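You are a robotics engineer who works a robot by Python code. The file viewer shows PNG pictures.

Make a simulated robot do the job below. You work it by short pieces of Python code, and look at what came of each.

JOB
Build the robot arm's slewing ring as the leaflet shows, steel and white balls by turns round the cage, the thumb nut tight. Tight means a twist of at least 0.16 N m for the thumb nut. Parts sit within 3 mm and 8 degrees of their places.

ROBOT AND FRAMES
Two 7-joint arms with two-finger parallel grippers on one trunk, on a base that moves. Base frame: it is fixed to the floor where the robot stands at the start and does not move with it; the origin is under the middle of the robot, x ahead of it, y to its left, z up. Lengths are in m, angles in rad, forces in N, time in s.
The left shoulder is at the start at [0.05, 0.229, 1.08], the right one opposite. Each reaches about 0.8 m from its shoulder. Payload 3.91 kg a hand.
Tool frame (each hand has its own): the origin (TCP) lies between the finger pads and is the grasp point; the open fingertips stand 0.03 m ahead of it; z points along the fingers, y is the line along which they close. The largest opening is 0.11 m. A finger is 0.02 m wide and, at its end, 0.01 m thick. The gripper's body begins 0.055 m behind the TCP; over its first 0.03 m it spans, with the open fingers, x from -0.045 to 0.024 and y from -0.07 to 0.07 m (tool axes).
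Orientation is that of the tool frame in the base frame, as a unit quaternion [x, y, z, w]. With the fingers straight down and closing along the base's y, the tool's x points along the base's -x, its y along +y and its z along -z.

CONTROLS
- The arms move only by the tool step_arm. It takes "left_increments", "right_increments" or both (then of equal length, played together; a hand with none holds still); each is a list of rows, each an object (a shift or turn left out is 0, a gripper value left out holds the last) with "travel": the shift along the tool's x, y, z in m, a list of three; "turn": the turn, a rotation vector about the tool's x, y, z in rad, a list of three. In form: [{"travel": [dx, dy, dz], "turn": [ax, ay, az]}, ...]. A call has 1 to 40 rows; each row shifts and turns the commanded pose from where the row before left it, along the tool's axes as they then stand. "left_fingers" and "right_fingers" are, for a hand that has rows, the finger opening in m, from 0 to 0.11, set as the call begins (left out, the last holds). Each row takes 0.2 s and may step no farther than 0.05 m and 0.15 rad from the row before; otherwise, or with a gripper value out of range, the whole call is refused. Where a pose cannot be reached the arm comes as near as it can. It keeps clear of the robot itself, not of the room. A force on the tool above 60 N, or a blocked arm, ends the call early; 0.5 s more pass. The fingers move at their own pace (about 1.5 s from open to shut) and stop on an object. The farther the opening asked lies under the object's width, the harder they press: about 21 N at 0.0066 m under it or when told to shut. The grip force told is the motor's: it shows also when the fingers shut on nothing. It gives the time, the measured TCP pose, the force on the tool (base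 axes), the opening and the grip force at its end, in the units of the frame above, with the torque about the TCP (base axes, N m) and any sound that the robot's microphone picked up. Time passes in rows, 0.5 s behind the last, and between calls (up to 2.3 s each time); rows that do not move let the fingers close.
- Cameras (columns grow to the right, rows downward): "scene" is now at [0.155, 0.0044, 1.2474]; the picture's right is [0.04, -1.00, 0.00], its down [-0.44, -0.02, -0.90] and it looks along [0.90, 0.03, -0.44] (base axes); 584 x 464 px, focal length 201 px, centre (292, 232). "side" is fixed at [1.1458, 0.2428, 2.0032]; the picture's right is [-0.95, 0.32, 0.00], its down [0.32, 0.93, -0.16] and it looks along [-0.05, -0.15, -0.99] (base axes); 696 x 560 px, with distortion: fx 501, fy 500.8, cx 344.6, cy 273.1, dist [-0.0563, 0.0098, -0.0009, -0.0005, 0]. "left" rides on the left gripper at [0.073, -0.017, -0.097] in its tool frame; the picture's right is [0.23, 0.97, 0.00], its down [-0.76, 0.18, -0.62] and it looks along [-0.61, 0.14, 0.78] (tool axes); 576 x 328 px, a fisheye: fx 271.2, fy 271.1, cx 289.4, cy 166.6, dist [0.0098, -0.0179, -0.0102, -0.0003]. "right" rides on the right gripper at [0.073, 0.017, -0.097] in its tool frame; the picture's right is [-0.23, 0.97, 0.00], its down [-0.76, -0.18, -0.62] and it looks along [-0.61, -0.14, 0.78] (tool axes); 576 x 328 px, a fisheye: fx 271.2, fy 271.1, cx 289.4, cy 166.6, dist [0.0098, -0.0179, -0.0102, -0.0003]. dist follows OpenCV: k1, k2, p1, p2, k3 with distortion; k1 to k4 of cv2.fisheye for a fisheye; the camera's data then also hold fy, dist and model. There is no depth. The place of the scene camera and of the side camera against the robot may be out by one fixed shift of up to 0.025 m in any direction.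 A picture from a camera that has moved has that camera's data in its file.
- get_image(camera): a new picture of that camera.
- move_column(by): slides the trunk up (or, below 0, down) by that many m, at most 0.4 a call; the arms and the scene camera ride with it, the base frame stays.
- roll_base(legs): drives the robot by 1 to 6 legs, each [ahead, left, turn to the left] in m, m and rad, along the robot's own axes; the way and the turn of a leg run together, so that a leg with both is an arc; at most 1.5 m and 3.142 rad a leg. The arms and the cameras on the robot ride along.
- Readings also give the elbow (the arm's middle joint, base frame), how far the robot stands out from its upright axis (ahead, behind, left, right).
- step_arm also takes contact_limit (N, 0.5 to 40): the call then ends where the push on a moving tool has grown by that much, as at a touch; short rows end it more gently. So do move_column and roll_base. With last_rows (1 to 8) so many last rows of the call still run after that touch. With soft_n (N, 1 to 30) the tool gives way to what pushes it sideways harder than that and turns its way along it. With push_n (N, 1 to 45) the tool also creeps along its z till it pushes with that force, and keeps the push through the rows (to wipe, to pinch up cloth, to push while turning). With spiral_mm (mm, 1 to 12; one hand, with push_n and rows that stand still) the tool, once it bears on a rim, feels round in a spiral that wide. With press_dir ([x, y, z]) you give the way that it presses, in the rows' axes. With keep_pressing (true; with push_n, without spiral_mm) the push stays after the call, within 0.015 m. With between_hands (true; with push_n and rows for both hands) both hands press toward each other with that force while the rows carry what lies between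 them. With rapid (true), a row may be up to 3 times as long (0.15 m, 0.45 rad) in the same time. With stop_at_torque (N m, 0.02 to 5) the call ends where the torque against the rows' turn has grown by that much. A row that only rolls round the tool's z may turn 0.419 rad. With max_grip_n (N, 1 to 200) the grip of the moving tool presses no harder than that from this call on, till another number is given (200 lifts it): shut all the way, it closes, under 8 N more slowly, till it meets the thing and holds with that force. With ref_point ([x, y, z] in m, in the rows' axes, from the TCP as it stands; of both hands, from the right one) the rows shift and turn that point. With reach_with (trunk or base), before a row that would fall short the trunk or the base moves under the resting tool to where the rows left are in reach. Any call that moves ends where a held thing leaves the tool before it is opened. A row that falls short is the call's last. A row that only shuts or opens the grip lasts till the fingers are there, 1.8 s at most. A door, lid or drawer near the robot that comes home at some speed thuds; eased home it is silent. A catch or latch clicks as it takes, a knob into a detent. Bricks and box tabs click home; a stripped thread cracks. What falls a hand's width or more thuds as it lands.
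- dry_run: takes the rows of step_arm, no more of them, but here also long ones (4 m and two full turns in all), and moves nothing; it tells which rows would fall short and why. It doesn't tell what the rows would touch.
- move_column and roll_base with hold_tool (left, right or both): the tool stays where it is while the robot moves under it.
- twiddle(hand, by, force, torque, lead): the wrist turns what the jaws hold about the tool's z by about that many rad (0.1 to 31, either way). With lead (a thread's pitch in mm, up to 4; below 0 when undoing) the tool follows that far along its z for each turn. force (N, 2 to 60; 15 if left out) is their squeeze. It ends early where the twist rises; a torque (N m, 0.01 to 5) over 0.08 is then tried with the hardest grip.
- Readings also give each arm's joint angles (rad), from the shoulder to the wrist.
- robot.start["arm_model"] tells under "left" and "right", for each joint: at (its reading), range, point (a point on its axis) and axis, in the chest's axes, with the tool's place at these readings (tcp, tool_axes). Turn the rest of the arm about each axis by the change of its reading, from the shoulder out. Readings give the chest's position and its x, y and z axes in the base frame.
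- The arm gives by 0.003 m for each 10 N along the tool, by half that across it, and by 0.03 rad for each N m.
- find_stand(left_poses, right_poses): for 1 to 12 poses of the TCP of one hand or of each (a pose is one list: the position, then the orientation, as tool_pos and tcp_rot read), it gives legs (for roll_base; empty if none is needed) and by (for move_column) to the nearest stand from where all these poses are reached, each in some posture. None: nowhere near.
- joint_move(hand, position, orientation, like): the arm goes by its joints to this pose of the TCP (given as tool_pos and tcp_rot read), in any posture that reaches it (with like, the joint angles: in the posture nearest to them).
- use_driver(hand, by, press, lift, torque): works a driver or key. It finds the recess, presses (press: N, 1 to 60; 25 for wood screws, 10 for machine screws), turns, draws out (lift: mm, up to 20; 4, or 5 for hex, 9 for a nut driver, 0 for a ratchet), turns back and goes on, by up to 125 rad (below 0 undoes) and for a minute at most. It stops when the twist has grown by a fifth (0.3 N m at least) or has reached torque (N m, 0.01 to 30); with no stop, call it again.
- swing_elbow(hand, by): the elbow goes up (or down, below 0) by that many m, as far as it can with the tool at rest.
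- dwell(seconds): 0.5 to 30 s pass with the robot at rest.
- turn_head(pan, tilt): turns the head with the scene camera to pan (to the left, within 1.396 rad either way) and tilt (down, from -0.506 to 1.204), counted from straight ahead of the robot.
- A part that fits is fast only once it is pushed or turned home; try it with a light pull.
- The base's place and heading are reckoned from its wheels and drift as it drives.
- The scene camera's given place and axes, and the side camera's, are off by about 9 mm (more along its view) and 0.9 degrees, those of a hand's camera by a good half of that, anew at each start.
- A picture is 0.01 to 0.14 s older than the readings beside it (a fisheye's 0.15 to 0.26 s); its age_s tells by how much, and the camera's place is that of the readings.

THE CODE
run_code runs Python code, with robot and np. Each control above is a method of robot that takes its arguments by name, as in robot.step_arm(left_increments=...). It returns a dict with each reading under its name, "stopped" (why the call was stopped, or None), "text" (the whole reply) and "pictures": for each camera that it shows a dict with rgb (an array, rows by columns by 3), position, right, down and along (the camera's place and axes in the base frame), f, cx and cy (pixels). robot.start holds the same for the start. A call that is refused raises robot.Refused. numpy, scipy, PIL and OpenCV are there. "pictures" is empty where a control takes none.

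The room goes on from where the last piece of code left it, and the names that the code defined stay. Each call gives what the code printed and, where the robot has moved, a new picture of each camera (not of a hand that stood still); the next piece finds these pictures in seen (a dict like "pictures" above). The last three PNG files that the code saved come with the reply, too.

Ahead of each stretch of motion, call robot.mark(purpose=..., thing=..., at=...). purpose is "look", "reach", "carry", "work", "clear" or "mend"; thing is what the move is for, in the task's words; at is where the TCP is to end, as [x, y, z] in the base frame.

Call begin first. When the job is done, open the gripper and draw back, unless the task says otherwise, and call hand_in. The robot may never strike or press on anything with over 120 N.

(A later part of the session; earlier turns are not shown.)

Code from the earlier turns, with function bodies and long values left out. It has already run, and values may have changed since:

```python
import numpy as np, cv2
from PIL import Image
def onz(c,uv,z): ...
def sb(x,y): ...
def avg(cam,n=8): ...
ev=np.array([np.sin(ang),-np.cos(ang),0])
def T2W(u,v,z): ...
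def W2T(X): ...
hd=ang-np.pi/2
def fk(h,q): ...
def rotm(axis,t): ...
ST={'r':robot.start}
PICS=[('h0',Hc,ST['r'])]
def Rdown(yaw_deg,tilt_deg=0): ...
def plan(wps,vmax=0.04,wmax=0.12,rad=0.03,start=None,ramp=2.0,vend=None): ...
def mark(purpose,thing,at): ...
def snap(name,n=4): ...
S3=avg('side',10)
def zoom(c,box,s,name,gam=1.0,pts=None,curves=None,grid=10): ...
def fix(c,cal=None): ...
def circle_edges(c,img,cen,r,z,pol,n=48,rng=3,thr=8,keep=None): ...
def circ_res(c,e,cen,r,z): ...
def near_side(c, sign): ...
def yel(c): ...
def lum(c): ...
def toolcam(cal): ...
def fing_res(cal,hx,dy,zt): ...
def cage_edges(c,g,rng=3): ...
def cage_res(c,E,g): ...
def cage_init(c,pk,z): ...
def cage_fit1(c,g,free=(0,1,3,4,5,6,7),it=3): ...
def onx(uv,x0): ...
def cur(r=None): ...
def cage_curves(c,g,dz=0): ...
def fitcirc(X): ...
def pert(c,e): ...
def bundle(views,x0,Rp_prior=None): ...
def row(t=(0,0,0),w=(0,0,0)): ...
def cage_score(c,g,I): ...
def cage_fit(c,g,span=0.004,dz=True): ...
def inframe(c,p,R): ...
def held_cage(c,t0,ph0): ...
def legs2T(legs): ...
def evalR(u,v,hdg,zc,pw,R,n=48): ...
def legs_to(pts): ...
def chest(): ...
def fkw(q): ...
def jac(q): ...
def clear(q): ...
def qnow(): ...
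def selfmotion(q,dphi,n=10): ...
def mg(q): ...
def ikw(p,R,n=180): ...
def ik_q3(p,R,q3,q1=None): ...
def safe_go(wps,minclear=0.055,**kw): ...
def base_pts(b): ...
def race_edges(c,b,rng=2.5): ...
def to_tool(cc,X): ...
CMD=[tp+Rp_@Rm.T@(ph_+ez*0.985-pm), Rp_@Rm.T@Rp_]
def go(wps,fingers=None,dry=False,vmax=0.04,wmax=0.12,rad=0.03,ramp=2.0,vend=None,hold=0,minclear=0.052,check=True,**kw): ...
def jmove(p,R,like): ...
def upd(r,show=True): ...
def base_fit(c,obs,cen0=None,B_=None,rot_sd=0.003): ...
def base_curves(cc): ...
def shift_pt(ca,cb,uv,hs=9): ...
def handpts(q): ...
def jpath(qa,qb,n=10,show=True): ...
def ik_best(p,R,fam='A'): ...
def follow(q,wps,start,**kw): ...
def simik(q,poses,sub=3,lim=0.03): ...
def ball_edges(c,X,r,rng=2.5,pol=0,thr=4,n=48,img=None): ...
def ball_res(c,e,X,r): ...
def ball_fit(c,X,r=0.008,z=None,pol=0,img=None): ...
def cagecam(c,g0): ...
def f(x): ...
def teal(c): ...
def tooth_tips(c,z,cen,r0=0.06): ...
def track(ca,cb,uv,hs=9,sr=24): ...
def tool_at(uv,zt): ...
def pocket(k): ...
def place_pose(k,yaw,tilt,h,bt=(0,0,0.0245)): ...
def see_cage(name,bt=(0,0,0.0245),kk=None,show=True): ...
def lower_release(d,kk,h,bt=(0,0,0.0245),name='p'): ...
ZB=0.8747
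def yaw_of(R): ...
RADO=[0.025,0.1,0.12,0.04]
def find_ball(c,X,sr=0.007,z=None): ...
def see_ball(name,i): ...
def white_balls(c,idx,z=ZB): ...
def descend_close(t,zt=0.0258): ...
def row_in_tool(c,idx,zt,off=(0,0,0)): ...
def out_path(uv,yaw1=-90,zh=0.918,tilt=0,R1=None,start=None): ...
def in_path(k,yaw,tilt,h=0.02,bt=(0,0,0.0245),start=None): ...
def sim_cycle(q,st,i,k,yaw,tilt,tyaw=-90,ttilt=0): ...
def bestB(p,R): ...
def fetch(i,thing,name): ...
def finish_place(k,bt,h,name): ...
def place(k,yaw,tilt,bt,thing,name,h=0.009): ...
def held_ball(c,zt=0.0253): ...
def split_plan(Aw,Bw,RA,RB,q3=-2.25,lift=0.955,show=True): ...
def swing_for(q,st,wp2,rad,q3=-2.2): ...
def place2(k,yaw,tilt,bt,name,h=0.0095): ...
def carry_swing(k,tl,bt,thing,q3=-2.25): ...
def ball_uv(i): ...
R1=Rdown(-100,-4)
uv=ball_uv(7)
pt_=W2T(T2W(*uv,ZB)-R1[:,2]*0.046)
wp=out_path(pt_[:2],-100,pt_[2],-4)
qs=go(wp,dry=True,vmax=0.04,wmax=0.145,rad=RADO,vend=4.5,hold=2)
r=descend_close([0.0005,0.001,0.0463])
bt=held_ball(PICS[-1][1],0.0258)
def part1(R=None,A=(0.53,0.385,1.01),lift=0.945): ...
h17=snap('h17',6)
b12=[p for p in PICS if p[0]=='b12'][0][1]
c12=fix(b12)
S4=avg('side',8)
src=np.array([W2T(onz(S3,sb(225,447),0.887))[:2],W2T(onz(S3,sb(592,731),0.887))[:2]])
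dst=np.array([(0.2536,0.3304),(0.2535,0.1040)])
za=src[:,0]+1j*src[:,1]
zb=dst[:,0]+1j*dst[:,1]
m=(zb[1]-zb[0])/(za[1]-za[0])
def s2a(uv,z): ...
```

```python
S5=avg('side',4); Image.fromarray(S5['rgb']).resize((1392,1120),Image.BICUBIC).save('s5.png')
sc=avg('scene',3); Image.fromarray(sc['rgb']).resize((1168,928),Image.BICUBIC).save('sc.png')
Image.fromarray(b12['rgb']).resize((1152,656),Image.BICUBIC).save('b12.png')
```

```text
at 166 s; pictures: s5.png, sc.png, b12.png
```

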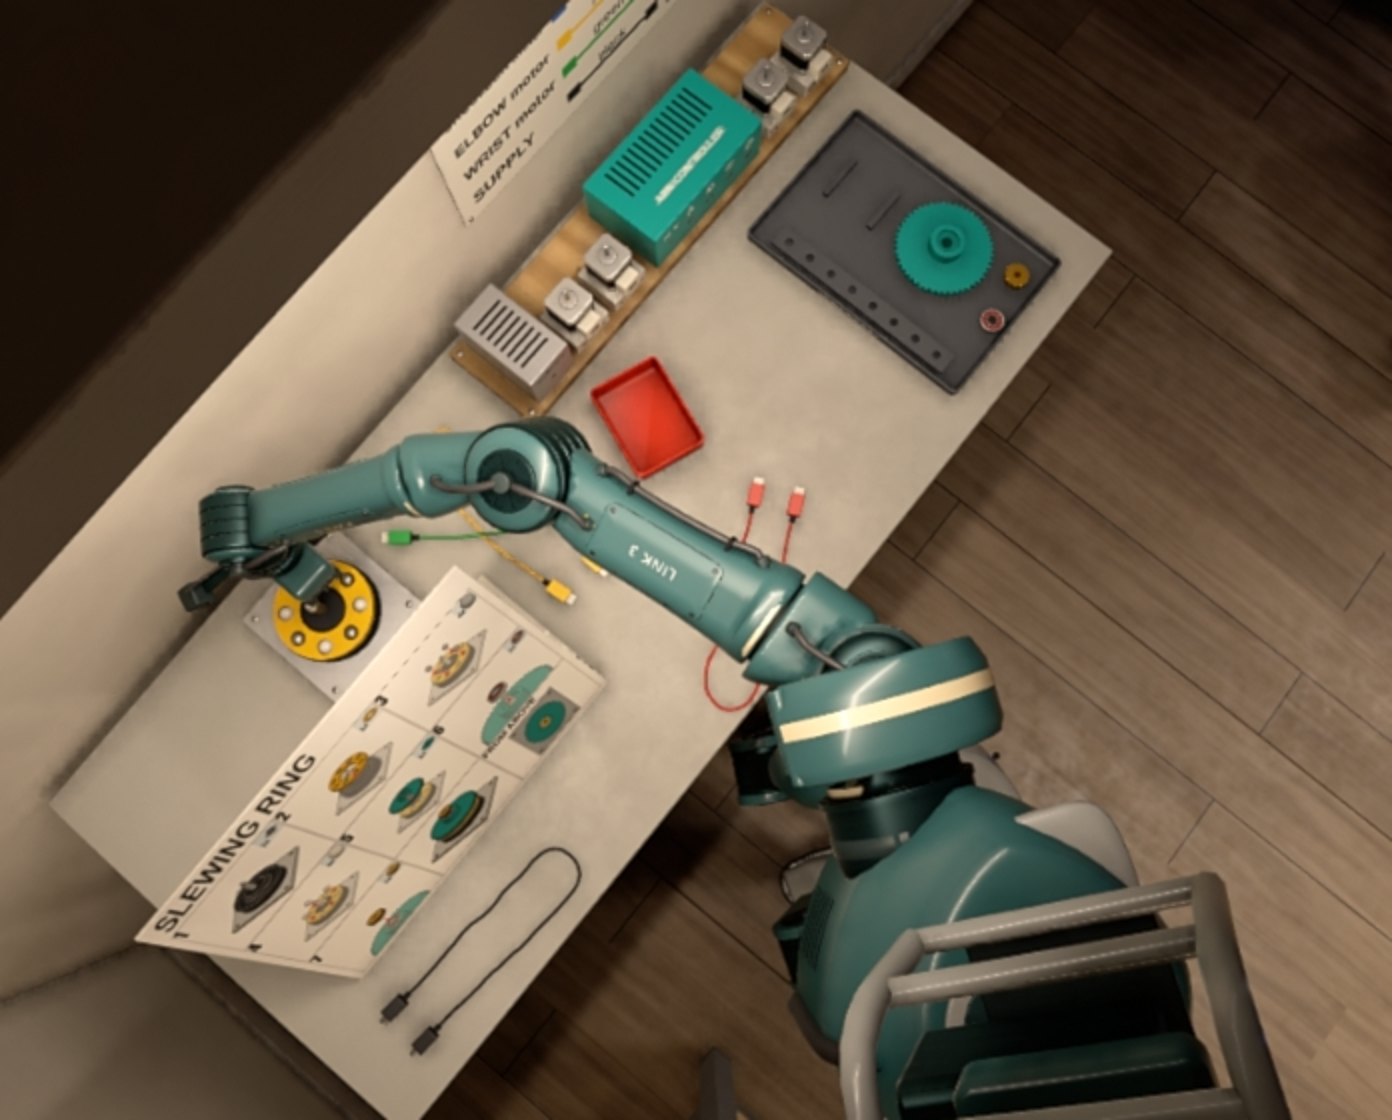

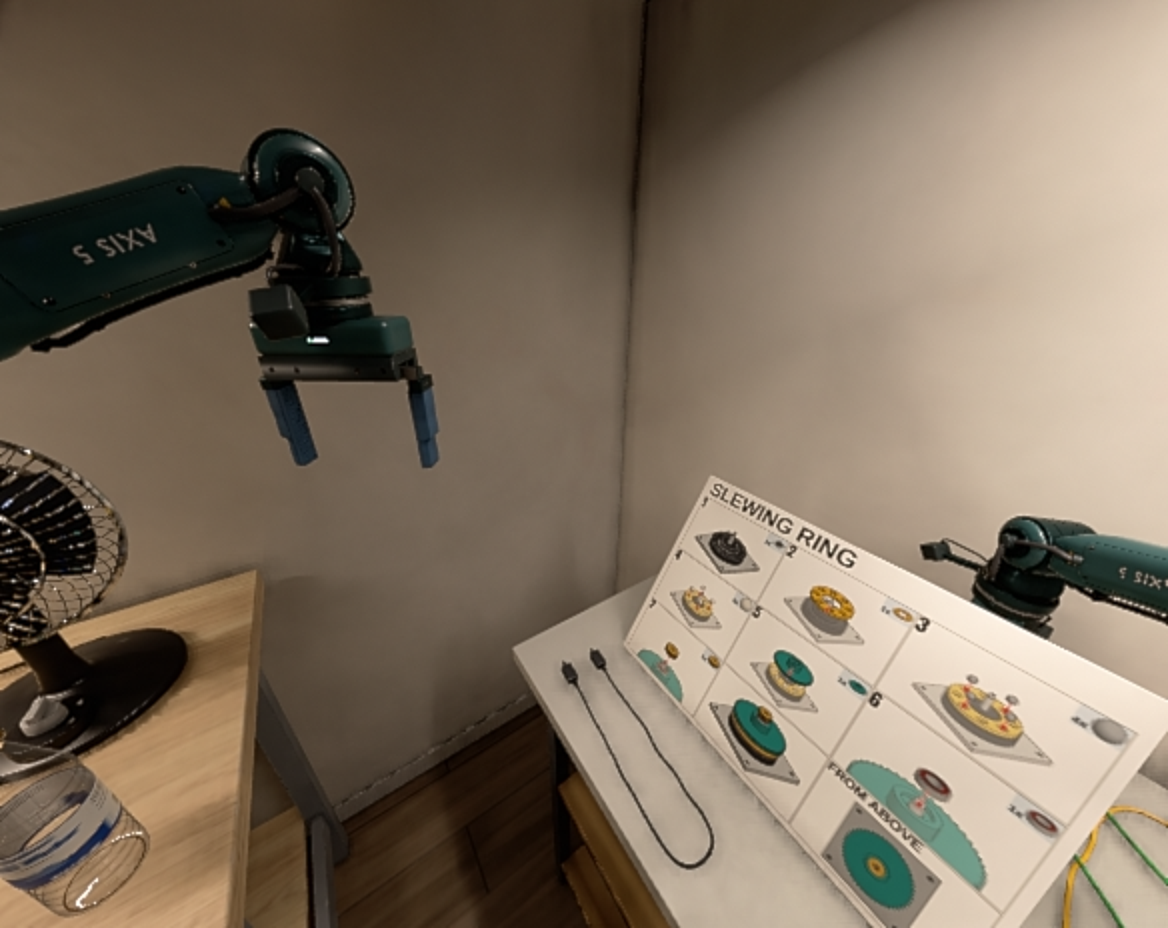

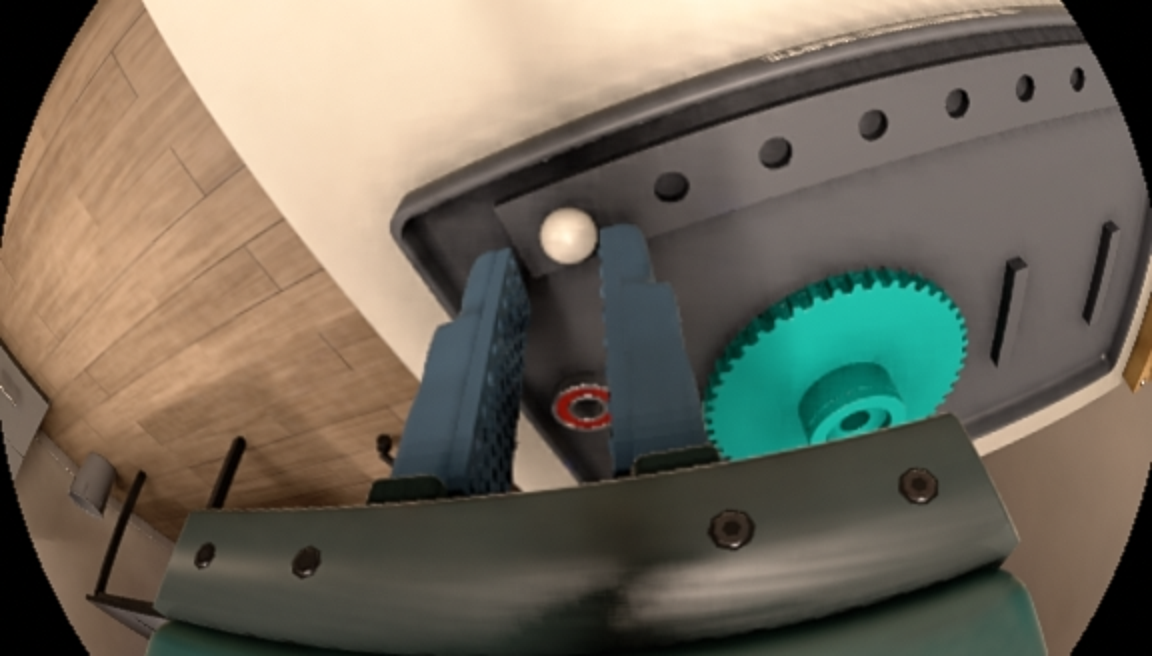

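```python
r=ST['r']
import copy, contextlib
@contextlib.contextmanager
def stand(u,v,hdg,zc=1.245):
    old=ST['r']; n=dict(old); n['chest position']=list(T2W(u,v,zc)); n['chest axes']=rotm('z',hd+np.radians(hdg)).T.tolist(); ST['r']=n
    try: yield
    finally: ST['r']=old
print(W2T(chest()[0]), np.degrees(np.arctan2(chest()[1][1,0],chest()[1][0,0])-hd))
PARTS={'gear':(0.146,0.179,0.851+0.058),'bear':(0.18,0.079,0.90),'nut':(0.115,0.09,0.90)}
for st in [(0.755,-0.237,54.4),(0.755,-0.24,48),(0.755,-0.24,42),(0.755,-0.24,36),(0.78,-0.24,42),(0.80,-0.24,42),(0.80,-0.24,36)]:
    with stand(*st):
        print(st,'shoulder',W2T(fkw(qnow())[2][1]).round(3))
        for n,(u,v,z) in PARTS.items():
            out=[]
            for yaw in (-180,-135,-90):
                s=[q for q in ikw(T2W(u,v,z),Rdown(yaw),120) if q[2]<-1 and q[0]>0.5]
                if s:
                    q=max(s,key=mg); out.append((yaw,round(mg(q),2),q.round(2)))
            print('   ',n,out[0] if out else None,[o[:2] for o in out[1:]])
        s=[q for q in ikw(T2W(0.938,0.452,0.96),Rdown(-90),180) if q[2]<-1 and q[0]>0.5]
        s=[(clear(q)[0],mg(q),q) for q in s if mg(q)>0.15]
        if s:
            b=max(s,key=lambda x:x[0]); print('    post',round(b[0],3),round(b[1],2),b[2].round(2))
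```

```text
[ 0.7574 -0.2406  1.2469] 54.30178955225456
(0.755, -0.237, 54.4) shoulder [ 0.662 -0.022  1.245]
    gear (-180, np.float64(0.15), array([ 1.49,  2.42, -2.4 ,  0.84, -0.85,  1.  , -0.87])) [(-135, np.float64(0.15)), (-90, np.float64(0.15))]
    bear None []
    nut (-180, np.float64(0.03), array([ 1.51,  2.53, -2.54,  0.78, -0.7 ,  0.98, -1.11])) [(-135, np.float64(0.03)), (-90, np.float64(0.03))]
    post 0.098 0.19 [ 1.76  0.79 -2.38  0.99 -1.05  1.11 -0.61]
(0.755, -0.24, 48) shoulder [ 0.639 -0.036  1.245]
    gear (-180, np.float64(0.23), array([ 1.42,  2.32, -2.33,  0.98, -0.9 ,  0.96, -0.76])) [(-135, np.float64(0.23)), (-90, np.float64(0.23))]
    bear (-180, np.float64(0.09), array([ 1.18,  2.47, -2.48,  1.37, -0.68,  0.65, -0.88])) [(-135, np.float64(0.09)), (-90, np.float64(0.09))]
    nut (-180, np.float64(0.11), array([ 1.45,  2.46, -2.43,  0.95, -0.83,  0.93, -0.97])) [(-135, np.float64(0.11)), (-90, np.float64(0.11))]
    post 0.086 0.16 [ 1.69  0.56 -2.41  0.77 -0.89  1.15 -0.72]
(0.755, -0.24, 42) shoulder [ 0.618 -0.05   1.245]
    gear (-180, np.float64(0.33), array([ 1.4 ,  2.24, -2.23,  1.07, -1.02,  0.96, -0.64])) [(-135, np.float64(0.33)), (-90, np.float64(0.33))]
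    bear (-180, np.float64(0.19), array([ 1.12,  2.38, -2.37,  1.45, -0.79,  0.62, -0.76])) [(-135, np.float64(0.19)), (-90, np.float64(0.19))]
    nut (-180, np.float64(0.2), array([ 1.38,  2.36, -2.37,  1.07, -0.87,  0.88, -0.87])) [(-135, np.float64(0.2)), (-90, np.float64(0.2))]
    post 0.065 0.18 [ 1.58  0.33 -2.39  0.47 -0.81  1.24 -0.83]
(0.755, -0.24, 36) shoulder [ 0.599 -0.065  1.245]
    gear (-180, np.float64(0.49), array([ 0.57,  1.91, -2.07,  1.14, -0.14,  0.72, -1.  ])) [(-135, np.float64(0.49)), (-90, np.float64(0.47))]
    bear (-180, np.float64(0.35), array([ 0.54,  2.05, -2.21,  1.52,  0.1 ,  0.46, -1.32])) [(-135, np.float64(0.35)), (-90, np.float64(0.32))]
    nut (-180, np.float64(0.29), array([ 1.36,  2.28, -2.27,  1.17, -1.  ,  0.88, -0.75])) [(-135, np.float64(0.29)), (-90, np.float64(0.29))]
(0.78, -0.24, 42) shoulder [ 0.643 -0.05   1.245]
    gear (-180, np.float64(0.33), array([ 1.55,  2.22, -2.23,  0.9 , -1.09,  1.06, -0.72])) [(-135, np.float64(0.33)), (-90, np.float64(0.33))]
    bear (-180, np.float64(0.18), array([ 1.19,  2.37, -2.39,  1.33, -0.77,  0.7 , -0.82])) [(-135, np.float64(0.18)), (-90, np.float64(0.18))]
    nut (-180, np.float64(0.21), array([ 1.51,  2.35, -2.35,  0.89, -0.95,  1.  , -0.94])) [(-135, np.float64(0.21)), (-90, np.float64(0.21))]
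    post 0.077 0.17 [ 1.65  0.43 -2.39  0.67 -0.86  1.18 -0.78]
(0.8, -0.24, 42) shoulder [ 0.663 -0.05   1.245]
    gear (-180, np.float64(0.35), array([ 1.71,  2.21, -2.2 ,  0.73, -1.23,  1.17, -0.79])) [(-135, np.float64(0.35)), (-90, np.float64(0.35))]
    bear (-180, np.float64(0.17), array([ 1.3 ,  2.39, -2.37,  1.22, -0.85,  0.8 , -0.84])) [(-135, np.float64(0.17)), (-90, np.float64(0.17))]
    nut (-180, np.float64(0.24), array([ 1.64,  2.33, -2.32,  0.7 , -1.03,  1.1 , -1.01])) [(-135, np.float64(0.24)), (-90, np.float64(0.24))]
    post 0.083 0.17 [ 1.69  0.5  -2.4   0.78 -0.9   1.15 -0.76]
(0.8, -0.24, 36) shoulder [ 0.644 -0.065  1.245]
    gear (-180, np.float64(0.42), array([ 1.78,  2.15, -2.14,  0.84, -1.39,  1.2 , -0.68])) [(-135, np.float64(0.42)), (-90, np.float64(0.42))]
    bear (-180, np.float64(0.27), array([ 1.24,  2.29, -2.28,  1.3 , -0.93,  0.78, -0.73])) [(-135, np.float64(0.27)), (-90, np.float64(0.27))]
    nut (-180, np.float64(0.31), array([ 1.61,  2.25, -2.26,  0.85, -1.12,  1.08, -0.89])) [(-135, np.float64(0.31)), (-90, np.float64(0.31))]
    post 0.064 0.16 [ 1.59  0.27 -2.41  0.48 -0.79  1.24 -0.88]
at 166 s; pictures: none, as the robot has not moved
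```

```python
S0=(0.7574,-0.2406,54.3)
def sim_hold(q,p,R,st,zc=1.245,n=10):
    cl=[]
    for f in np.linspace(0,1,n+1)[1:]:
        with stand(*(np.array(S0)+(np.array(st)-S0)*f),zc=zc):
            p0,R0=fkw(q)[:2]; q=simik(q,[(p0,R0),(p,R)],3)[-1]; cl.append(clear(q)[0])
    return q,min(cl)
def trip_out(uv,z,p0,R0,yaw1=-180):
    y0=yaw_of(R0); yy=lambda f:y0+(yaw1-y0)*f
    return [(T2W(0.78,0.44,1.0),Rdown(yy(0.15))),(T2W(0.50,0.35,1.01),Rdown(yy(0.5))),(T2W(uv[0]+0.004,uv[1]+0.004,0.965),Rdown(yaw1)),(T2W(*uv,z),Rdown(yaw1))]
def trip_in(p0,R0,yaw1=-90):
    y0=yaw_of(R0); yy=lambda f:y0+(yaw1-y0)*f
    return [(np.r_[p0[:2],0.97],None),(T2W(0.50,0.35,1.02),Rdown(yy(0.5))),(T2W(0.78,0.44,1.02),Rdown(yy(0.85))),(T2W(0.938,0.452,1.01),Rdown(yaw1)),(T2W(0.938,0.452,0.96),None)]
qq=simik(qnow(),plan([(np.r_[CMD[0][:2],0.99],None)],0.04,0.12,0.03,tuple(CMD)))[-1]
print(qq.round(2),clear(qq))
for st,zc in [((0.7574,-0.2406,48),1.245),((0.78,-0.245,45),1.245),((0.80,-0.245,45),1.245),((0.80,-0.245,42),1.245),((0.82,-0.245,42),1.245),((0.82,-0.245,39),1.245),((0.80,-0.245,45),1.275)]:
    p,R=np.r_[CMD[0][:2],0.99],CMD[1]
    q,c=sim_hold(qq,p,R,st,zc); print(st,zc,'hold',q.round(2),round(c,3))
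    with stand(*st,zc=zc):
        for n,(u,v,z) in PARTS.items():
            ps=plan(trip_out((u,v),z,p,R),0.045,0.14,[0.1,0.12,0.04],(p,R)); qs=simik(q,ps,2); q=qs[-1]; p,R=ps[-1]
            e=np.linalg.norm(fkw(q)[0]-p)
            ps=plan(trip_in(p,R),0.045,0.14,[0.03,0.12,0.1,0.025],(p,R)); q2=simik(q,ps,2); 
            print('   ',n,q.round(2),'mg',round(min(mg(x) for x in qs),2),'e',round(e,4),'back',q2[-1].round(2),'clear',round(min(clear(x)[0] for x in q2),3))
            q=q2[-1]; p,R=T2W(0.938,0.452,0.99),ps[-1][1]; q=simik(q,[ps[-1],(p,R)])[-1]
```

```text
[ 1.66  0.94 -2.02  0.93 -1.26  1.26 -0.69] (np.float64(0.11070670266019862), np.float64(0.11282714757032475), np.float64(0.5522955084059689))
(0.7574, -0.2406, 48) 1.245 hold [ 1.61  0.72 -1.99  0.74 -1.22  1.29 -0.76] 0.099
    gear [ 1.79  2.48 -1.95  0.96 -1.58  1.28 -0.65] mg 0.03 e 0.0 back [ 1.42  0.67 -1.62  0.78 -1.55  1.38 -0.63] clear 0.056
    bear [ 1.2   2.48 -2.46  1.36 -0.73  0.67 -0.86] mg 0.03 e 0.0 back [-1.12  2.54  0.36  1.19 -0.73  0.95 -0.66] clear 0.111
    nut [ 1.4   2.4  -2.54  0.93 -0.65  0.89 -1.05] mg 0.03 e 0.0 back [-1.12  2.54  0.36  1.19 -0.73  0.95 -0.66] clear 0.111
(0.78, -0.245, 45) 1.245 hold [ 1.59  0.67 -1.98  0.69 -1.21  1.3  -0.81] 0.094
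    gear [ 2.    2.4  -1.8   0.83 -1.85  1.41 -0.73] mg 0.1 e 0.0 back [ 1.55  0.6  -2.    0.74 -1.25  1.27 -0.69] clear 0.069
    bear [ 1.32  2.48 -2.35  1.28 -0.94  0.8  -0.77] mg 0.03 e 0.0 back [ 1.14  0.54 -0.8   0.74 -2.21  1.63 -0.75] clear 0.012
    nut [ 1.48  2.32 -2.52  0.8  -0.68  0.97 -1.06] mg 0.04 e 0.0 back [-1.12  2.54  0.39  1.21 -0.77  0.96 -0.67] clear 0.109
(0.8, -0.245, 45) 1.245 hold [ 1.61  0.74 -1.99  0.78 -1.23  1.29 -0.8 ] 0.097
    gear [ 2.02  2.32 -1.79  0.63 -1.84  1.4  -0.85] mg 0.13 e 0.0 back [ 1.57  0.68 -2.    0.84 -1.27  1.26 -0.67] clear 0.073
    bear [ 1.4   2.49 -2.33  1.16 -0.99  0.88 -0.81] mg 0.03 e 0.0 back [ 1.13  0.63 -0.88  0.84 -2.11  1.62 -0.72] clear 0.015
    nut [ 1.63  2.3  -2.53  0.58 -0.76  1.08 -1.12] mg 0.04 e 0.0 back [ 1.06  0.58 -0.67  0.84 -2.29  1.69 -0.76] clear 0.005
(0.8, -0.245, 42) 1.245 hold [ 1.59  0.63 -1.97  0.67 -1.21  1.31 -0.85] 0.09
    gear [ 2.04  2.29 -1.84  0.71 -1.84  1.4  -0.79] mg 0.19 e 0.0 back [ 1.55  0.57 -1.99  0.73 -1.25  1.28 -0.72] clear 0.068
    bear [ 1.46  2.49 -2.23  1.21 -1.16  0.94 -0.71] mg 0.03 e 0.0 back [ 1.24  0.56 -1.11  0.73 -1.97  1.55 -0.73] clear 0.025
    nut [ 1.62  2.29 -2.39  0.69 -0.93  1.08 -1.02] mg 0.18 e 0.0 back [ 1.19  0.53 -0.94  0.73 -2.1   1.59 -0.75] clear 0.017
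(0.82, -0.245, 42) 1.245 hold [ 1.6   0.7  -1.98  0.75 -1.23  1.29 -0.83] 0.094
    gear [ 2.08  2.18 -1.85  0.44 -1.83  1.38 -0.94] mg 0.22 e 0.0 back [ 1.57  0.64 -1.99  0.82 -1.28  1.26 -0.7 ] clear 0.071
    bear [ 1.56  2.49 -2.18  1.08 -1.24  1.04 -0.77] mg 0.03 e 0.0 back [ 1.26  0.65 -1.22  0.82 -1.86  1.52 -0.7 ] clear 0.031
    nut [ 1.83  2.23 -2.37  0.38 -1.06  1.21 -1.15] mg 0.19 e 0.0 back [ 1.2   0.63 -1.06  0.82 -1.98  1.57 -0.72] clear 0.022
(0.82, -0.245, 39) 1.245 hold [ 1.58  0.58 -1.96  0.63 -1.21  1.32 -0.88] 0.087
    gear [ 2.1   2.17 -1.91  0.55 -1.82  1.39 -0.86] mg 0.28 e 0.0 back [ 1.54  0.53 -1.98  0.71 -1.26  1.28 -0.75] clear 0.065
    bear [ 1.68  2.5  -2.06  1.13 -1.46  1.15 -0.69] mg 0.03 e 0.0 back [ 1.38  0.55 -1.49  0.71 -1.67  1.43 -0.73] clear 0.043
    nut [ 1.83  2.25 -2.19  0.53 -1.29  1.22 -1.04] mg 0.19 e 0.0 back [ 1.34  0.55 -1.38  0.71 -1.75  1.46 -0.74] clear 0.038
(0.8, -0.245, 45) 1.275 hold [ 1.55  0.72 -1.99  0.74 -1.22  1.24 -0.82] 0.104
    gear [ 2.06  2.27 -1.96  0.51 -1.72  1.3  -0.9 ] mg 0.15 e 0.0 back [ 1.5   0.65 -1.99  0.78 -1.27  1.21 -0.69] clear 0.079
    bear [ 1.54  2.5  -2.34  1.09 -1.11  0.9  -0.79] mg 0.03 e 0.0 back [ 1.19  0.65 -1.17  0.78 -1.9   1.47 -0.7 ] clear 0.04
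    nut [ 1.82  2.29 -2.53  0.44 -0.91  1.12 -1.15] mg 0.04 e 0.0 back [ 1.12  0.62 -0.98  0.78 -2.04  1.53 -0.72] clear 0.03
at 166 s; pictures: none, as the robot has not moved
```

```python
def sim_all(st,zc,dphi=0,show=True):
    p,R=np.r_[CMD[0][:2],0.99],CMD[1]
    q,c=sim_hold(qq,p,R,st,zc); out=[]
    with stand(*st,zc=zc):
        if dphi: q=selfmotion(q,dphi,8)
        if show: print(st,zc,'hold',q.round(2),round(c,3))
        for n,(u,v,z) in PARTS.items():
            ps=plan(trip_out((u,v),z,p,R),0.045,0.14,[0.1,0.12,0.04],(p,R)); qs=simik(q,ps,2); q=qs[-1]; p,R=ps[-1]
            e=np.linalg.norm(fkw(q)[0]-p)
            ps=plan(trip_in(p,R),0.045,0.14,[0.03,0.12,0.1,0.025],(p,R)); q2=simik(q,ps,2); 
            if show: print('   ',n,q.round(2),'mg',round(min(mg(x) for x in qs),2),'e',round(e,4),'back',q2[-1].round(2),'clear',round(min(clear(x)[0] for x in q2),3))
            q=q2[-1]; p,R=T2W(0.938,0.452,0.99),ps[-1][1]; q=simik(q,[ps[-1],(p,R)])[-1]
for st,zc in [((0.82,-0.245,36),1.245),((0.84,-0.245,36),1.245),((0.84,-0.245,33),1.245),((0.82,-0.245,37),1.275),((0.82,-0.245,39),1.275),((0.85,-0.245,30),1.245),((0.83,-0.245,35),1.265)]:
    sim_all(st,zc)
```

```text
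(0.82, -0.245, 36) 1.245 hold [ 1.54  0.44 -1.94  0.46 -1.19  1.35 -0.96] 0.078
    gear [ 2.13  2.14 -1.97  0.62 -1.8   1.38 -0.81] mg 0.34 e 0.0 back [ 1.52  0.4  -1.97  0.56 -1.24  1.31 -0.81] clear 0.058
    bear [ 1.87  2.52 -1.92  1.18 -1.73  1.32 -0.65] mg 0.03 e 0.0 back [ 1.47  0.41 -1.8   0.56 -1.39  1.35 -0.8 ] clear 0.053
    nut [ 1.96  2.27 -1.97  0.63 -1.64  1.32 -0.96] mg 0.19 e 0.0 back [ 1.46  0.42 -1.77  0.56 -1.42  1.36 -0.8 ] clear 0.052
(0.84, -0.245, 36) 1.245 hold [ 1.57  0.53 -1.95  0.58 -1.2   1.33 -0.93] 0.083
    gear [ 2.3   1.97 -2.07  0.23 -1.81  1.36 -1.02] mg 0.19 e 0.0001 back [ 1.53  0.49 -1.95  0.68 -1.28  1.3  -0.78] clear 0.062
    bear [ 1.96  2.49 -1.86  1.05 -1.82  1.38 -0.74] mg 0.06 e 0.0 back [ 1.53  0.49 -1.94  0.68 -1.29  1.3  -0.78] clear 0.061
    nut [ 2.14  2.09 -1.91  0.19 -1.79  1.33 -1.2 ] mg 0.15 e 0.0002 back [ 1.52  0.49 -1.91  0.68 -1.31  1.31 -0.78] clear 0.06
(0.84, -0.245, 33) 1.245 hold [ 1.53  0.37 -1.93  0.38 -1.18  1.37 -1.02] 0.074
    gear [ 2.29  1.98 -2.15  0.39 -1.76  1.36 -0.92] mg 0.35 e 0.0 back [ 1.5   0.36 -1.94  0.53 -1.26  1.32 -0.85] clear 0.055
    bear [ 1.98  2.44 -1.89  1.09 -1.82  1.39 -0.7 ] mg 0.11 e 0.0 back [ 1.5   0.36 -1.94  0.53 -1.26  1.32 -0.85] clear 0.055
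    nut [ 2.13  2.14 -1.95  0.42 -1.79  1.35 -1.07] mg 0.27 e 0.0 back [ 1.5   0.36 -1.92  0.53 -1.27  1.33 -0.85] clear 0.054
(0.82, -0.245, 37) 1.275 hold [ 1.49  0.45 -1.95  0.45 -1.18  1.3  -0.97] 0.087
    gear [ 2.19  2.1  -2.15  0.47 -1.69  1.29 -0.88] mg 0.34 e 0.0 back [ 1.46  0.41 -1.95  0.54 -1.25  1.26 -0.83] clear 0.065
    bear [ 1.9   2.51 -2.01  1.1  -1.71  1.24 -0.69] mg 0.03 e 0.0 back [ 1.44  0.41 -1.88  0.54 -1.31  1.28 -0.82] clear 0.063
    nut [ 2.07  2.23 -2.07  0.46 -1.62  1.26 -1.05] mg 0.18 e 0.0 back [ 1.43  0.42 -1.85  0.54 -1.35  1.29 -0.82] clear 0.062
(0.82, -0.245, 39) 1.275 hold [ 1.51  0.55 -1.96  0.57 -1.2   1.27 -0.91] 0.093
    gear [ 2.19  2.11 -2.1   0.39 -1.71  1.3  -0.94] mg 0.3 e 0.0 back [ 1.47  0.5  -1.96  0.64 -1.26  1.24 -0.78] clear 0.07
    bear [ 1.8   2.5  -2.08  1.07 -1.56  1.15 -0.71] mg 0.03 e 0.0 back [ 1.4   0.51 -1.72  0.64 -1.47  1.31 -0.76] clear 0.062
    nut [ 2.03  2.21 -2.2   0.35 -1.43  1.23 -1.12] mg 0.19 e 0.0 back [ 1.37  0.52 -1.64  0.64 -1.54  1.34 -0.76] clear 0.058
(0.85, -0.245, 30) 1.245 hold [ 1.49  0.22 -1.92  0.16 -1.17  1.41 -1.13] 0.064
    gear [ 2.62  1.86 -2.5   0.17 -1.72  1.34 -1.02] mg 0.07 e 0.0003 back [ 1.47  0.25 -1.87  0.38 -1.31  1.36 -0.93] clear 0.047
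    bear [ 1.94  2.35 -1.97  1.06 -1.73  1.33 -0.69] mg 0.2 e 0.0 back [ 1.46  0.25 -1.85  0.38 -1.32  1.36 -0.93] clear 0.047
    nut [ 2.21  2.02 -2.14  0.3  -1.67  1.33 -1.11] mg 0.27 e 0.0 back [ 1.46  0.25 -1.81  0.38 -1.36  1.37 -0.93] clear 0.046
(0.83, -0.245, 35) 1.265 hold [ 1.5   0.41 -1.94  0.41 -1.18  1.33 -1.  ] 0.081
    gear [ 2.26  2.04 -2.18  0.41 -1.71  1.32 -0.91] mg 0.37 e 0.0 back [ 1.47  0.38 -1.95  0.52 -1.25  1.29 -0.85] clear 0.061
    bear [ 1.95  2.48 -1.96  1.09 -1.77  1.3  -0.7 ] mg 0.07 e 0.0 back [ 1.47  0.38 -1.94  0.52 -1.26  1.29 -0.84] clear 0.06
    nut [ 2.12  2.18 -2.02  0.41 -1.71  1.3  -1.07] mg 0.22 e 0.0 back [ 1.46  0.38 -1.91  0.52 -1.29  1.3  -0.84] clear 0.06
at 166 s; pictures: none, as the robot has not moved
```

```python
c0=robot.start['pictures']['scene']
Image.fromarray((255*(c0['rgb']/255.)**0.7).astype(np.uint8)).resize((1460,1160),Image.BICUBIC).save('c0.png')
r=ST['r']
def left_pts():
    c,A=chest(); p,R,P_,A_=fk('left',np.array(r['left_joint angles'])); return W2T(np.vstack([P_[[1,3,5]],p])@A.T+c)
print(left_pts().round(3))
with stand(0.82,-0.245,39,1.275): print(left_pts().round(3))
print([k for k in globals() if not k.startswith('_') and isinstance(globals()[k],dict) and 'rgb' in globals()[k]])
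```

```text
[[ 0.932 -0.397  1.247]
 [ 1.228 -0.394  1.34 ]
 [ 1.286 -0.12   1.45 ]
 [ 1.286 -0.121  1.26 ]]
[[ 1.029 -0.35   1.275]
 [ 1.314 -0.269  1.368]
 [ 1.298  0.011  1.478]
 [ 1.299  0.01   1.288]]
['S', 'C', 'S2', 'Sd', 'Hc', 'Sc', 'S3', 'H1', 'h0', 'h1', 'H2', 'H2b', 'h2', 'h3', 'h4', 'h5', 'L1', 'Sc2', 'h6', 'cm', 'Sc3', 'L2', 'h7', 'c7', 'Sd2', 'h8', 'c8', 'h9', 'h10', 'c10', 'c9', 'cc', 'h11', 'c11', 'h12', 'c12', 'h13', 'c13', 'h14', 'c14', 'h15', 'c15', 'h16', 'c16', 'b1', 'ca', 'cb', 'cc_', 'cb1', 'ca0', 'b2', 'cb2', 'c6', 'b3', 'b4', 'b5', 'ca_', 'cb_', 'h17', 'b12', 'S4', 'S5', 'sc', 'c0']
at 166 s; pictures: c0.png
```

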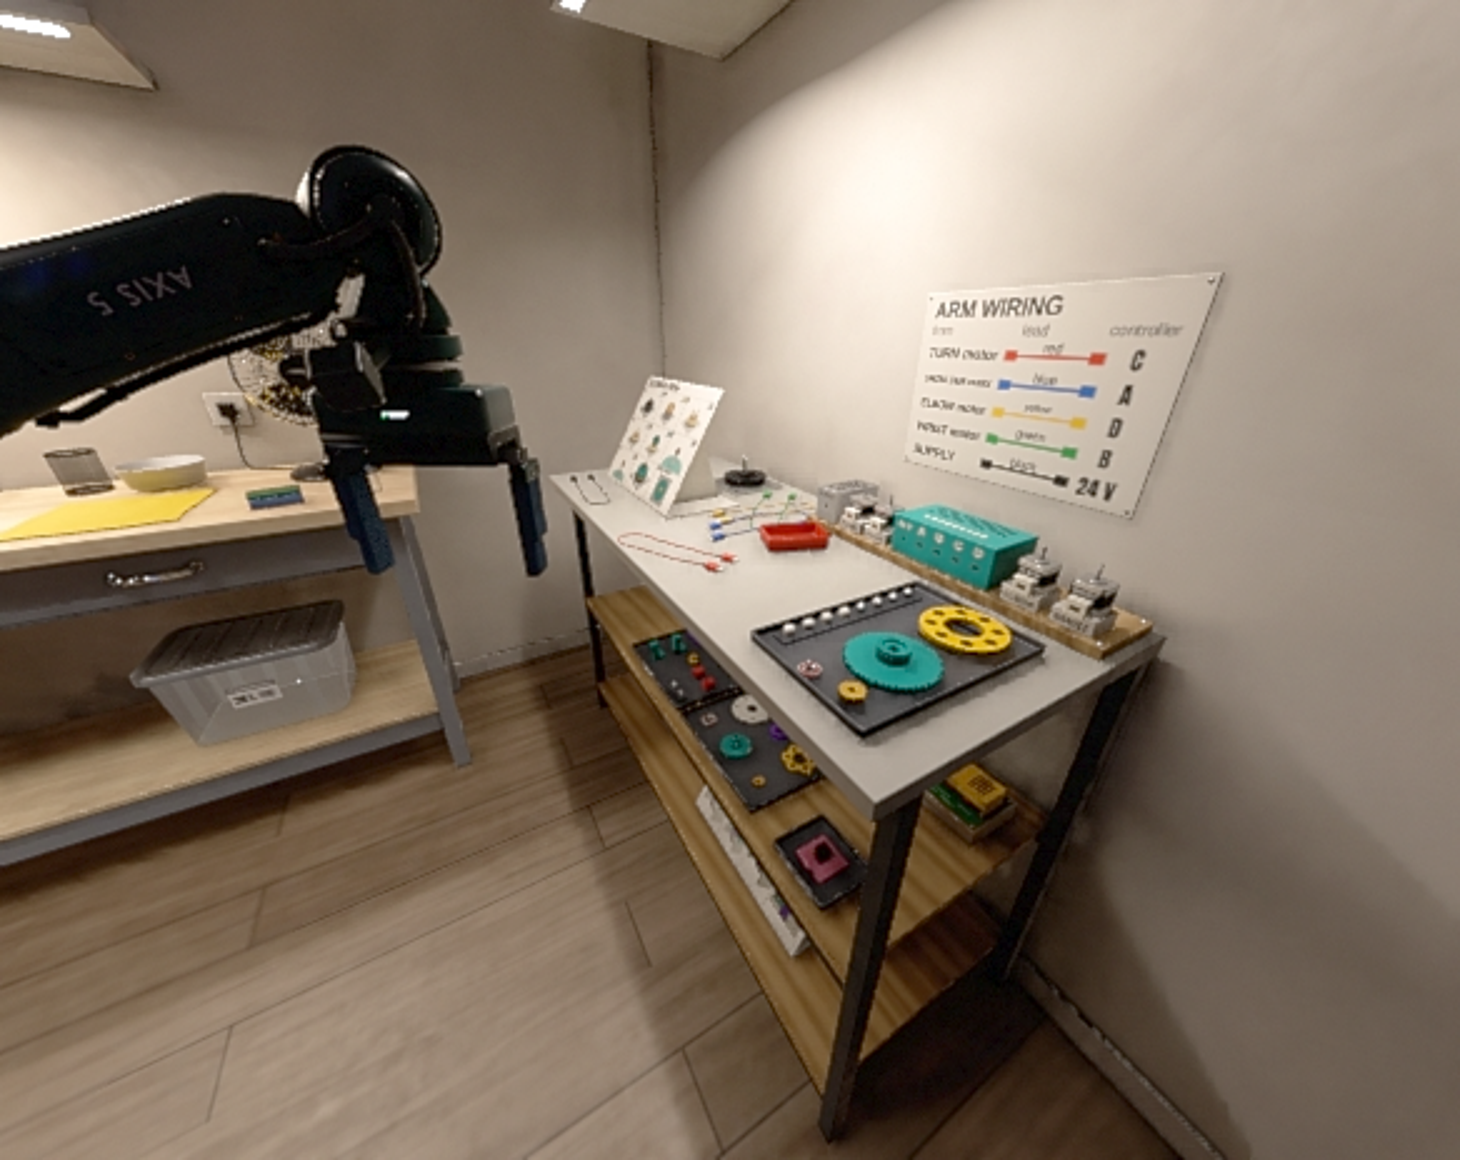

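```python
print(W2T(onz(c0,(462/2.5,765/2.5),0)),W2T(onz(c0,(832/2.5,1140/2.5),0)),W2T(onz(c0,(604/2.5,707/2.5),0)))
zoom(S5,(370,350,620,560),4,'z.png',0.6)
qq0=qq.copy()
def sim_all2(st,zc,z0=0.966):
    p,R=np.r_[CMD[0][:2],z0],CMD[1]
    q,c=sim_hold(qnow(),p,R,st,zc); out=[]
    with stand(*st,zc=zc):
        print(st,zc,'hold',q.round(2),round(c,3))
        p1=np.r_[p[:2],0.99]; q=simik(q,[(p,R),(p1,R)])[-1]; p=p1
        for n,(u,v,z) in PARTS.items():
            ps=plan(trip_out((u,v),z,p,R),0.045,0.14,[0.1,0.12,0.04],(p,R)); qs=simik(q,ps,2); q=qs[-1]; p,R=ps[-1]
            e=np.linalg.norm(fkw(q)[0]-p)
            ps=plan(trip_in(p,R),0.045,0.14,[0.03,0.12,0.1,0.025],(p,R)); q2=simik(q,ps,2); 
            print('   ',n,q.round(2),'mg',round(min(mg(x) for x in qs),2),'e',round(e,4),'back',q2[-1].round(2),'clear',round(min(clear(x)[0] for x in q2),3))
            q=q2[-1]; p,R=T2W(0.938,0.452,0.99),ps[-1][1]; q=simik(q,[ps[-1],(p,R)])[-1]
for st in [(0.82,-0.248,39),(0.815,-0.246,40),(0.82,-0.246,38),(0.81,-0.246,39)]: sim_all2(st,1.275)
```

```text
[ 1.2525 -0.4232  0.    ] [0.0078 0.0569 0.    ] [1.2979 0.0578 0.    ]
(0.82, -0.248, 39) 1.275 hold [ 1.45  0.49 -1.95  0.45 -1.17  1.26 -0.98] 0.072
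    gear [ 2.21  2.09 -2.12  0.36 -1.71  1.3  -0.95] mg 0.31 e 0.0 back [ 1.47  0.48 -1.96  0.61 -1.25  1.25 -0.8 ] clear 0.068
    bear [ 1.82  2.51 -2.07  1.06 -1.59  1.17 -0.71] mg 0.03 e 0.0 back [ 1.41  0.5  -1.75  0.61 -1.44  1.31 -0.79] clear 0.061
    nut [ 2.06  2.2  -2.18  0.32 -1.47  1.24 -1.13] mg 0.19 e 0.0 back [ 1.39  0.5  -1.68  0.61 -1.5   1.33 -0.78] clear 0.059
(0.815, -0.246, 40) 1.275 hold [ 1.46  0.54 -1.96  0.52 -1.18  1.24 -0.94] 0.076
    gear [ 2.15  2.15 -2.07  0.44 -1.71  1.3  -0.91] mg 0.27 e 0.0 back [ 1.48  0.51 -1.97  0.65 -1.25  1.24 -0.77] clear 0.071
    bear [ 1.74  2.5  -2.14  1.08 -1.47  1.1  -0.71] mg 0.03 e 0.0 back [ 1.37  0.53 -1.61  0.65 -1.56  1.34 -0.75] clear 0.058
    nut [ 1.97  2.24 -2.27  0.4  -1.31  1.2  -1.1 ] mg 0.19 e 0.0 back [ 1.33  0.53 -1.51  0.65 -1.64  1.37 -0.75] clear 0.054
(0.82, -0.246, 38) 1.275 hold [ 1.44  0.46 -1.95  0.42 -1.17  1.26 -0.99] 0.07
    gear [ 2.2   2.1  -2.13  0.42 -1.7   1.3  -0.91] mg 0.32 e 0.0 back [ 1.47  0.45 -1.96  0.58 -1.25  1.26 -0.81] clear 0.067
    bear [ 1.86  2.51 -2.04  1.08 -1.64  1.2  -0.7 ] mg 0.03 e 0.0 back [ 1.42  0.46 -1.81  0.58 -1.38  1.29 -0.8 ] clear 0.062
    nut [ 2.05  2.22 -2.13  0.4  -1.53  1.25 -1.08] mg 0.18 e 0.0 back [ 1.41  0.46 -1.76  0.58 -1.43  1.31 -0.8 ] clear 0.061
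(0.81, -0.246, 39) 1.275 hold [ 1.44  0.46 -1.95  0.41 -1.17  1.27 -0.98] 0.07
    gear [ 2.13  2.17 -2.07  0.55 -1.71  1.3  -0.84] mg 0.28 e 0.0 back [ 1.47  0.45 -1.97  0.57 -1.24  1.26 -0.8 ] clear 0.067
    bear [ 1.75  2.51 -2.12  1.13 -1.51  1.11 -0.67] mg 0.03 e 0.0 back [ 1.38  0.46 -1.66  0.57 -1.52  1.34 -0.79] clear 0.057
    nut [ 1.93  2.27 -2.22  0.54 -1.36  1.19 -1.02] mg 0.18 e 0.0 back [ 1.36  0.47 -1.57  0.57 -1.59  1.36 -0.79] clear 0.055
at 166 s; pictures: z.png
```

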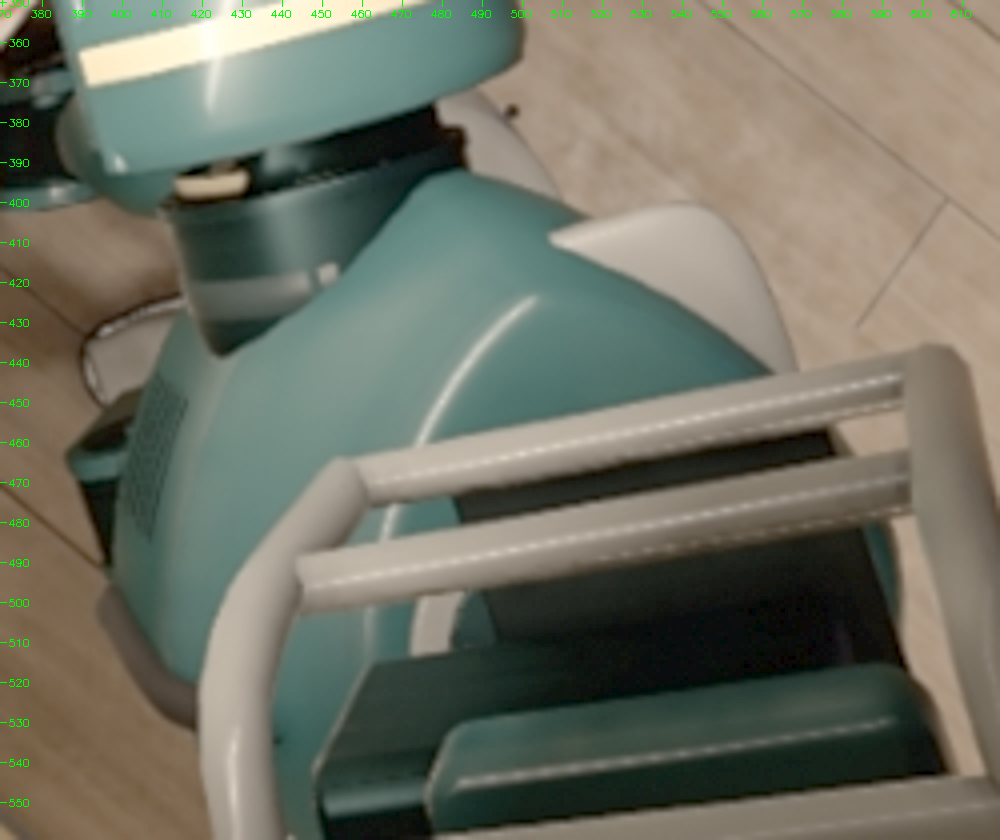

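```python
c_,A_=chest()
for px in [(390,440),(393,432),(402,427),(414,424),(393,449),(480,373),(495,380),(508,397)]:
    print(px,[ (A_.T@(onz(S5,px,z)-c_))[:2].round(3) for z in (0.1,0.2,0.3)], W2T(onz(S5,px,0.2)).round(3))
print(robot.start['stands out'])
```

```text
(390, 440) [array([0.088, 0.104]), array([0.092, 0.086]), array([0.096, 0.068])] [ 0.882 -0.257  0.2  ]
(393, 432) [array([0.069, 0.079]), array([0.075, 0.063]), array([0.08 , 0.046])] [ 0.854 -0.248  0.2  ]
(402, 427) [array([0.032, 0.071]), array([0.04 , 0.054]), array([0.047, 0.038])] [ 0.821 -0.262  0.2  ]
(414, 424) [array([-0.013,  0.072]), array([-0.004,  0.056]), array([0.006, 0.039])] [ 0.787 -0.288  0.2  ]
(393, 449) [array([0.086, 0.138]), array([0.09 , 0.118]), array([0.095, 0.098])] [ 0.899 -0.284  0.2  ]
(480, 373) [array([-0.304, -0.042]), array([-0.28 , -0.052]), array([-0.255, -0.062])] [ 0.5   -0.362  0.2  ]
(495, 380) [array([-0.352, -0.002]), array([-0.324, -0.014]), array([-0.297, -0.026])] [ 0.486 -0.418  0.2  ]
(508, 397) [array([-0.38 ,  0.071]), array([-0.351,  0.055]), array([-0.322,  0.039])] [ 0.504 -0.49   0.2  ]
[0.548, 0.295, 0.463, 0.589]
at 166 s; pictures: none, as the robot has not moved
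```

```python
mark('clear','last ball',CMD[0]+[0,0,0.032])
r=upd(robot.move_column(by=0.032)); print(r['text'][:600])
print(W2T(fkw(qnow())[0]),clear(qnow()), legs_to([(0.82,-0.247,38.5)]))
h18=snap('h18')
```

```text
t 166.6 stopped None | tcp [0.909  0.4837 0.9675] F [-0.4, -0.4, 0.9] T [0.01, 0.02, 0.0] w 0.0213 0.1
   q [1.522, 0.895, -2.002, 0.845, -1.229, 1.164, -0.737] elbow [0.699 0.283 1.261] chest z 1.2778 {}
time: 166.6
left_tool_pos: [1.5058, 0.6692, 1.2903]
left_tcp_rot: [0.032, 0.999, 0.0, 0.0]
left_ft_force: [0.0, 0.0, 0.4]
left_wrist_torque: [0.0, 0.01, 0.0]
left_grip_width: 0.1102
left_grip_force: 0.0
left_joint angles: [1.925, 0.644, -1.463, 1.393, -1.333, 1.932, -2.332]
left_elbow: [1.3083, 0.8713, 1.3709]
right_tool_pos: [1.5047, -0.0431, 0.9675]
right_tcp_rot: [0.961, 0.275, 0.027, -0.01]
right_ft_force: [-0.4, -0.4, 0.9]
right_wrist_torque: [0.01, 0.02, 0.0]
right_grip_width: 0.0213
right_grip_force: 0.1
right_joint angles: [1.522, 0.895, -2.002, 0.845, -1.229, 1.164, -0.737]
right_elbo
[0.9077 0.4835 0.9675] (np.float64(0.10342092016656691), np.float64(0.1228154254322217), np.float64(0.5536495341254534)) [[0.04260062736755599, 0.051615466779859676, -0.2773392041388943]]
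at 167 s; pictures: scene, right, left, side
```

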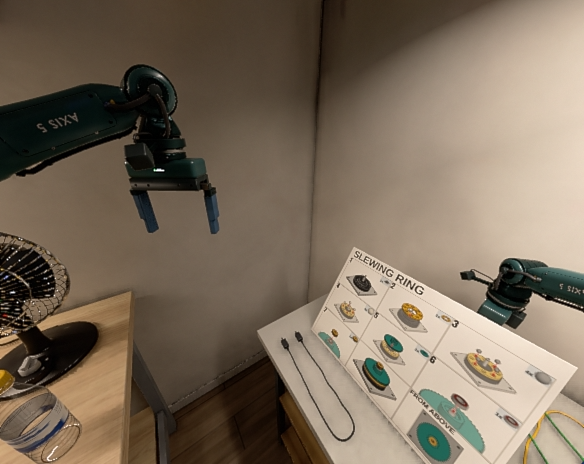

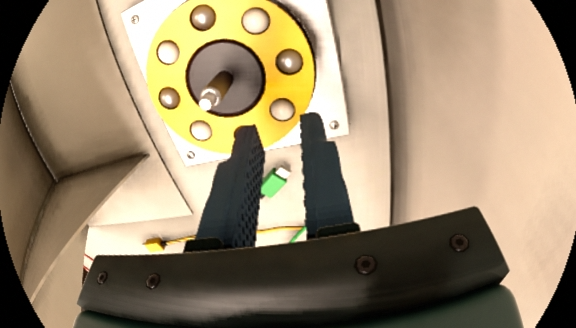

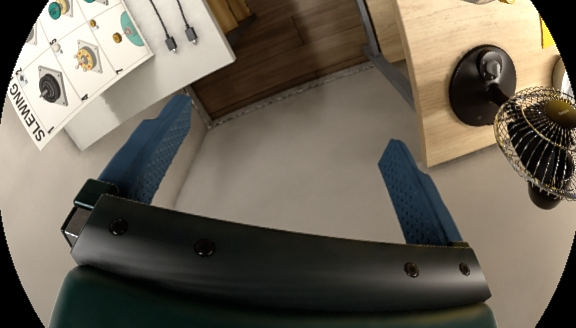

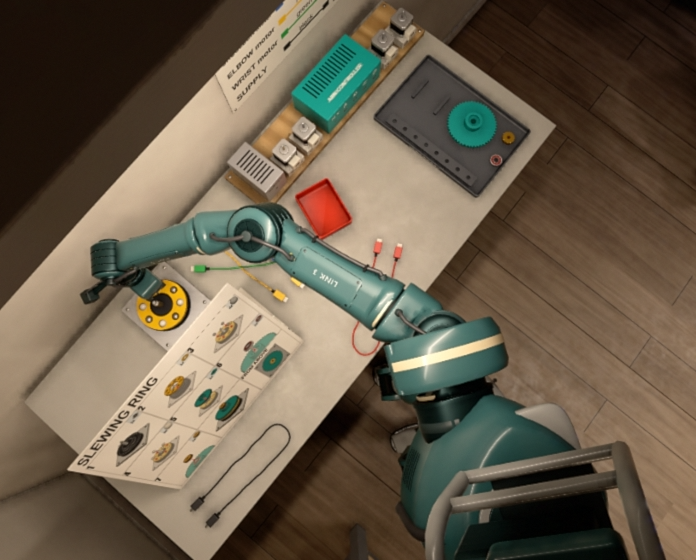

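```python
c18=fix(h18)
print('prop tip',W2T(onz(c18,(147,156),0.868)),'foot corner',W2T(onz(c18,(190,213),0.868)))
mark('reach','gear',T2W(0.146,0.179,0.93))
r=upd(robot.roll_base(legs=legs_to([(0.82,-0.247,38.5)]),hold_tool='right'))
c_,A_=chest(); print(W2T(c_),np.degrees(np.arctan2(A_[1,0],A_[0,0])-hd),clear(qnow()))
h19=snap('h19')
```

```text
prop tip [0.882  0.3399 0.868 ] foot corner [0.8035 0.3514 0.868 ]
t 169.6 stopped None | tcp [0.9031 0.4817 0.9683] F [-0.8, -0.4, 0.1] T [0.03, 0.01, 0.0] w 0.0213 0.1
   q [1.433, 0.464, -1.92, 0.396, -1.19, 1.272, -1.0] elbow [0.755 0.228 1.232] chest z 1.2781 {}
[ 0.8233 -0.2507  1.2781] 38.05556440089558 (np.float64(0.07074405237818249), np.float64(0.12105252499004153), np.float64(0.5523324259505231))
at 170 s; pictures: scene, right, left, side
```

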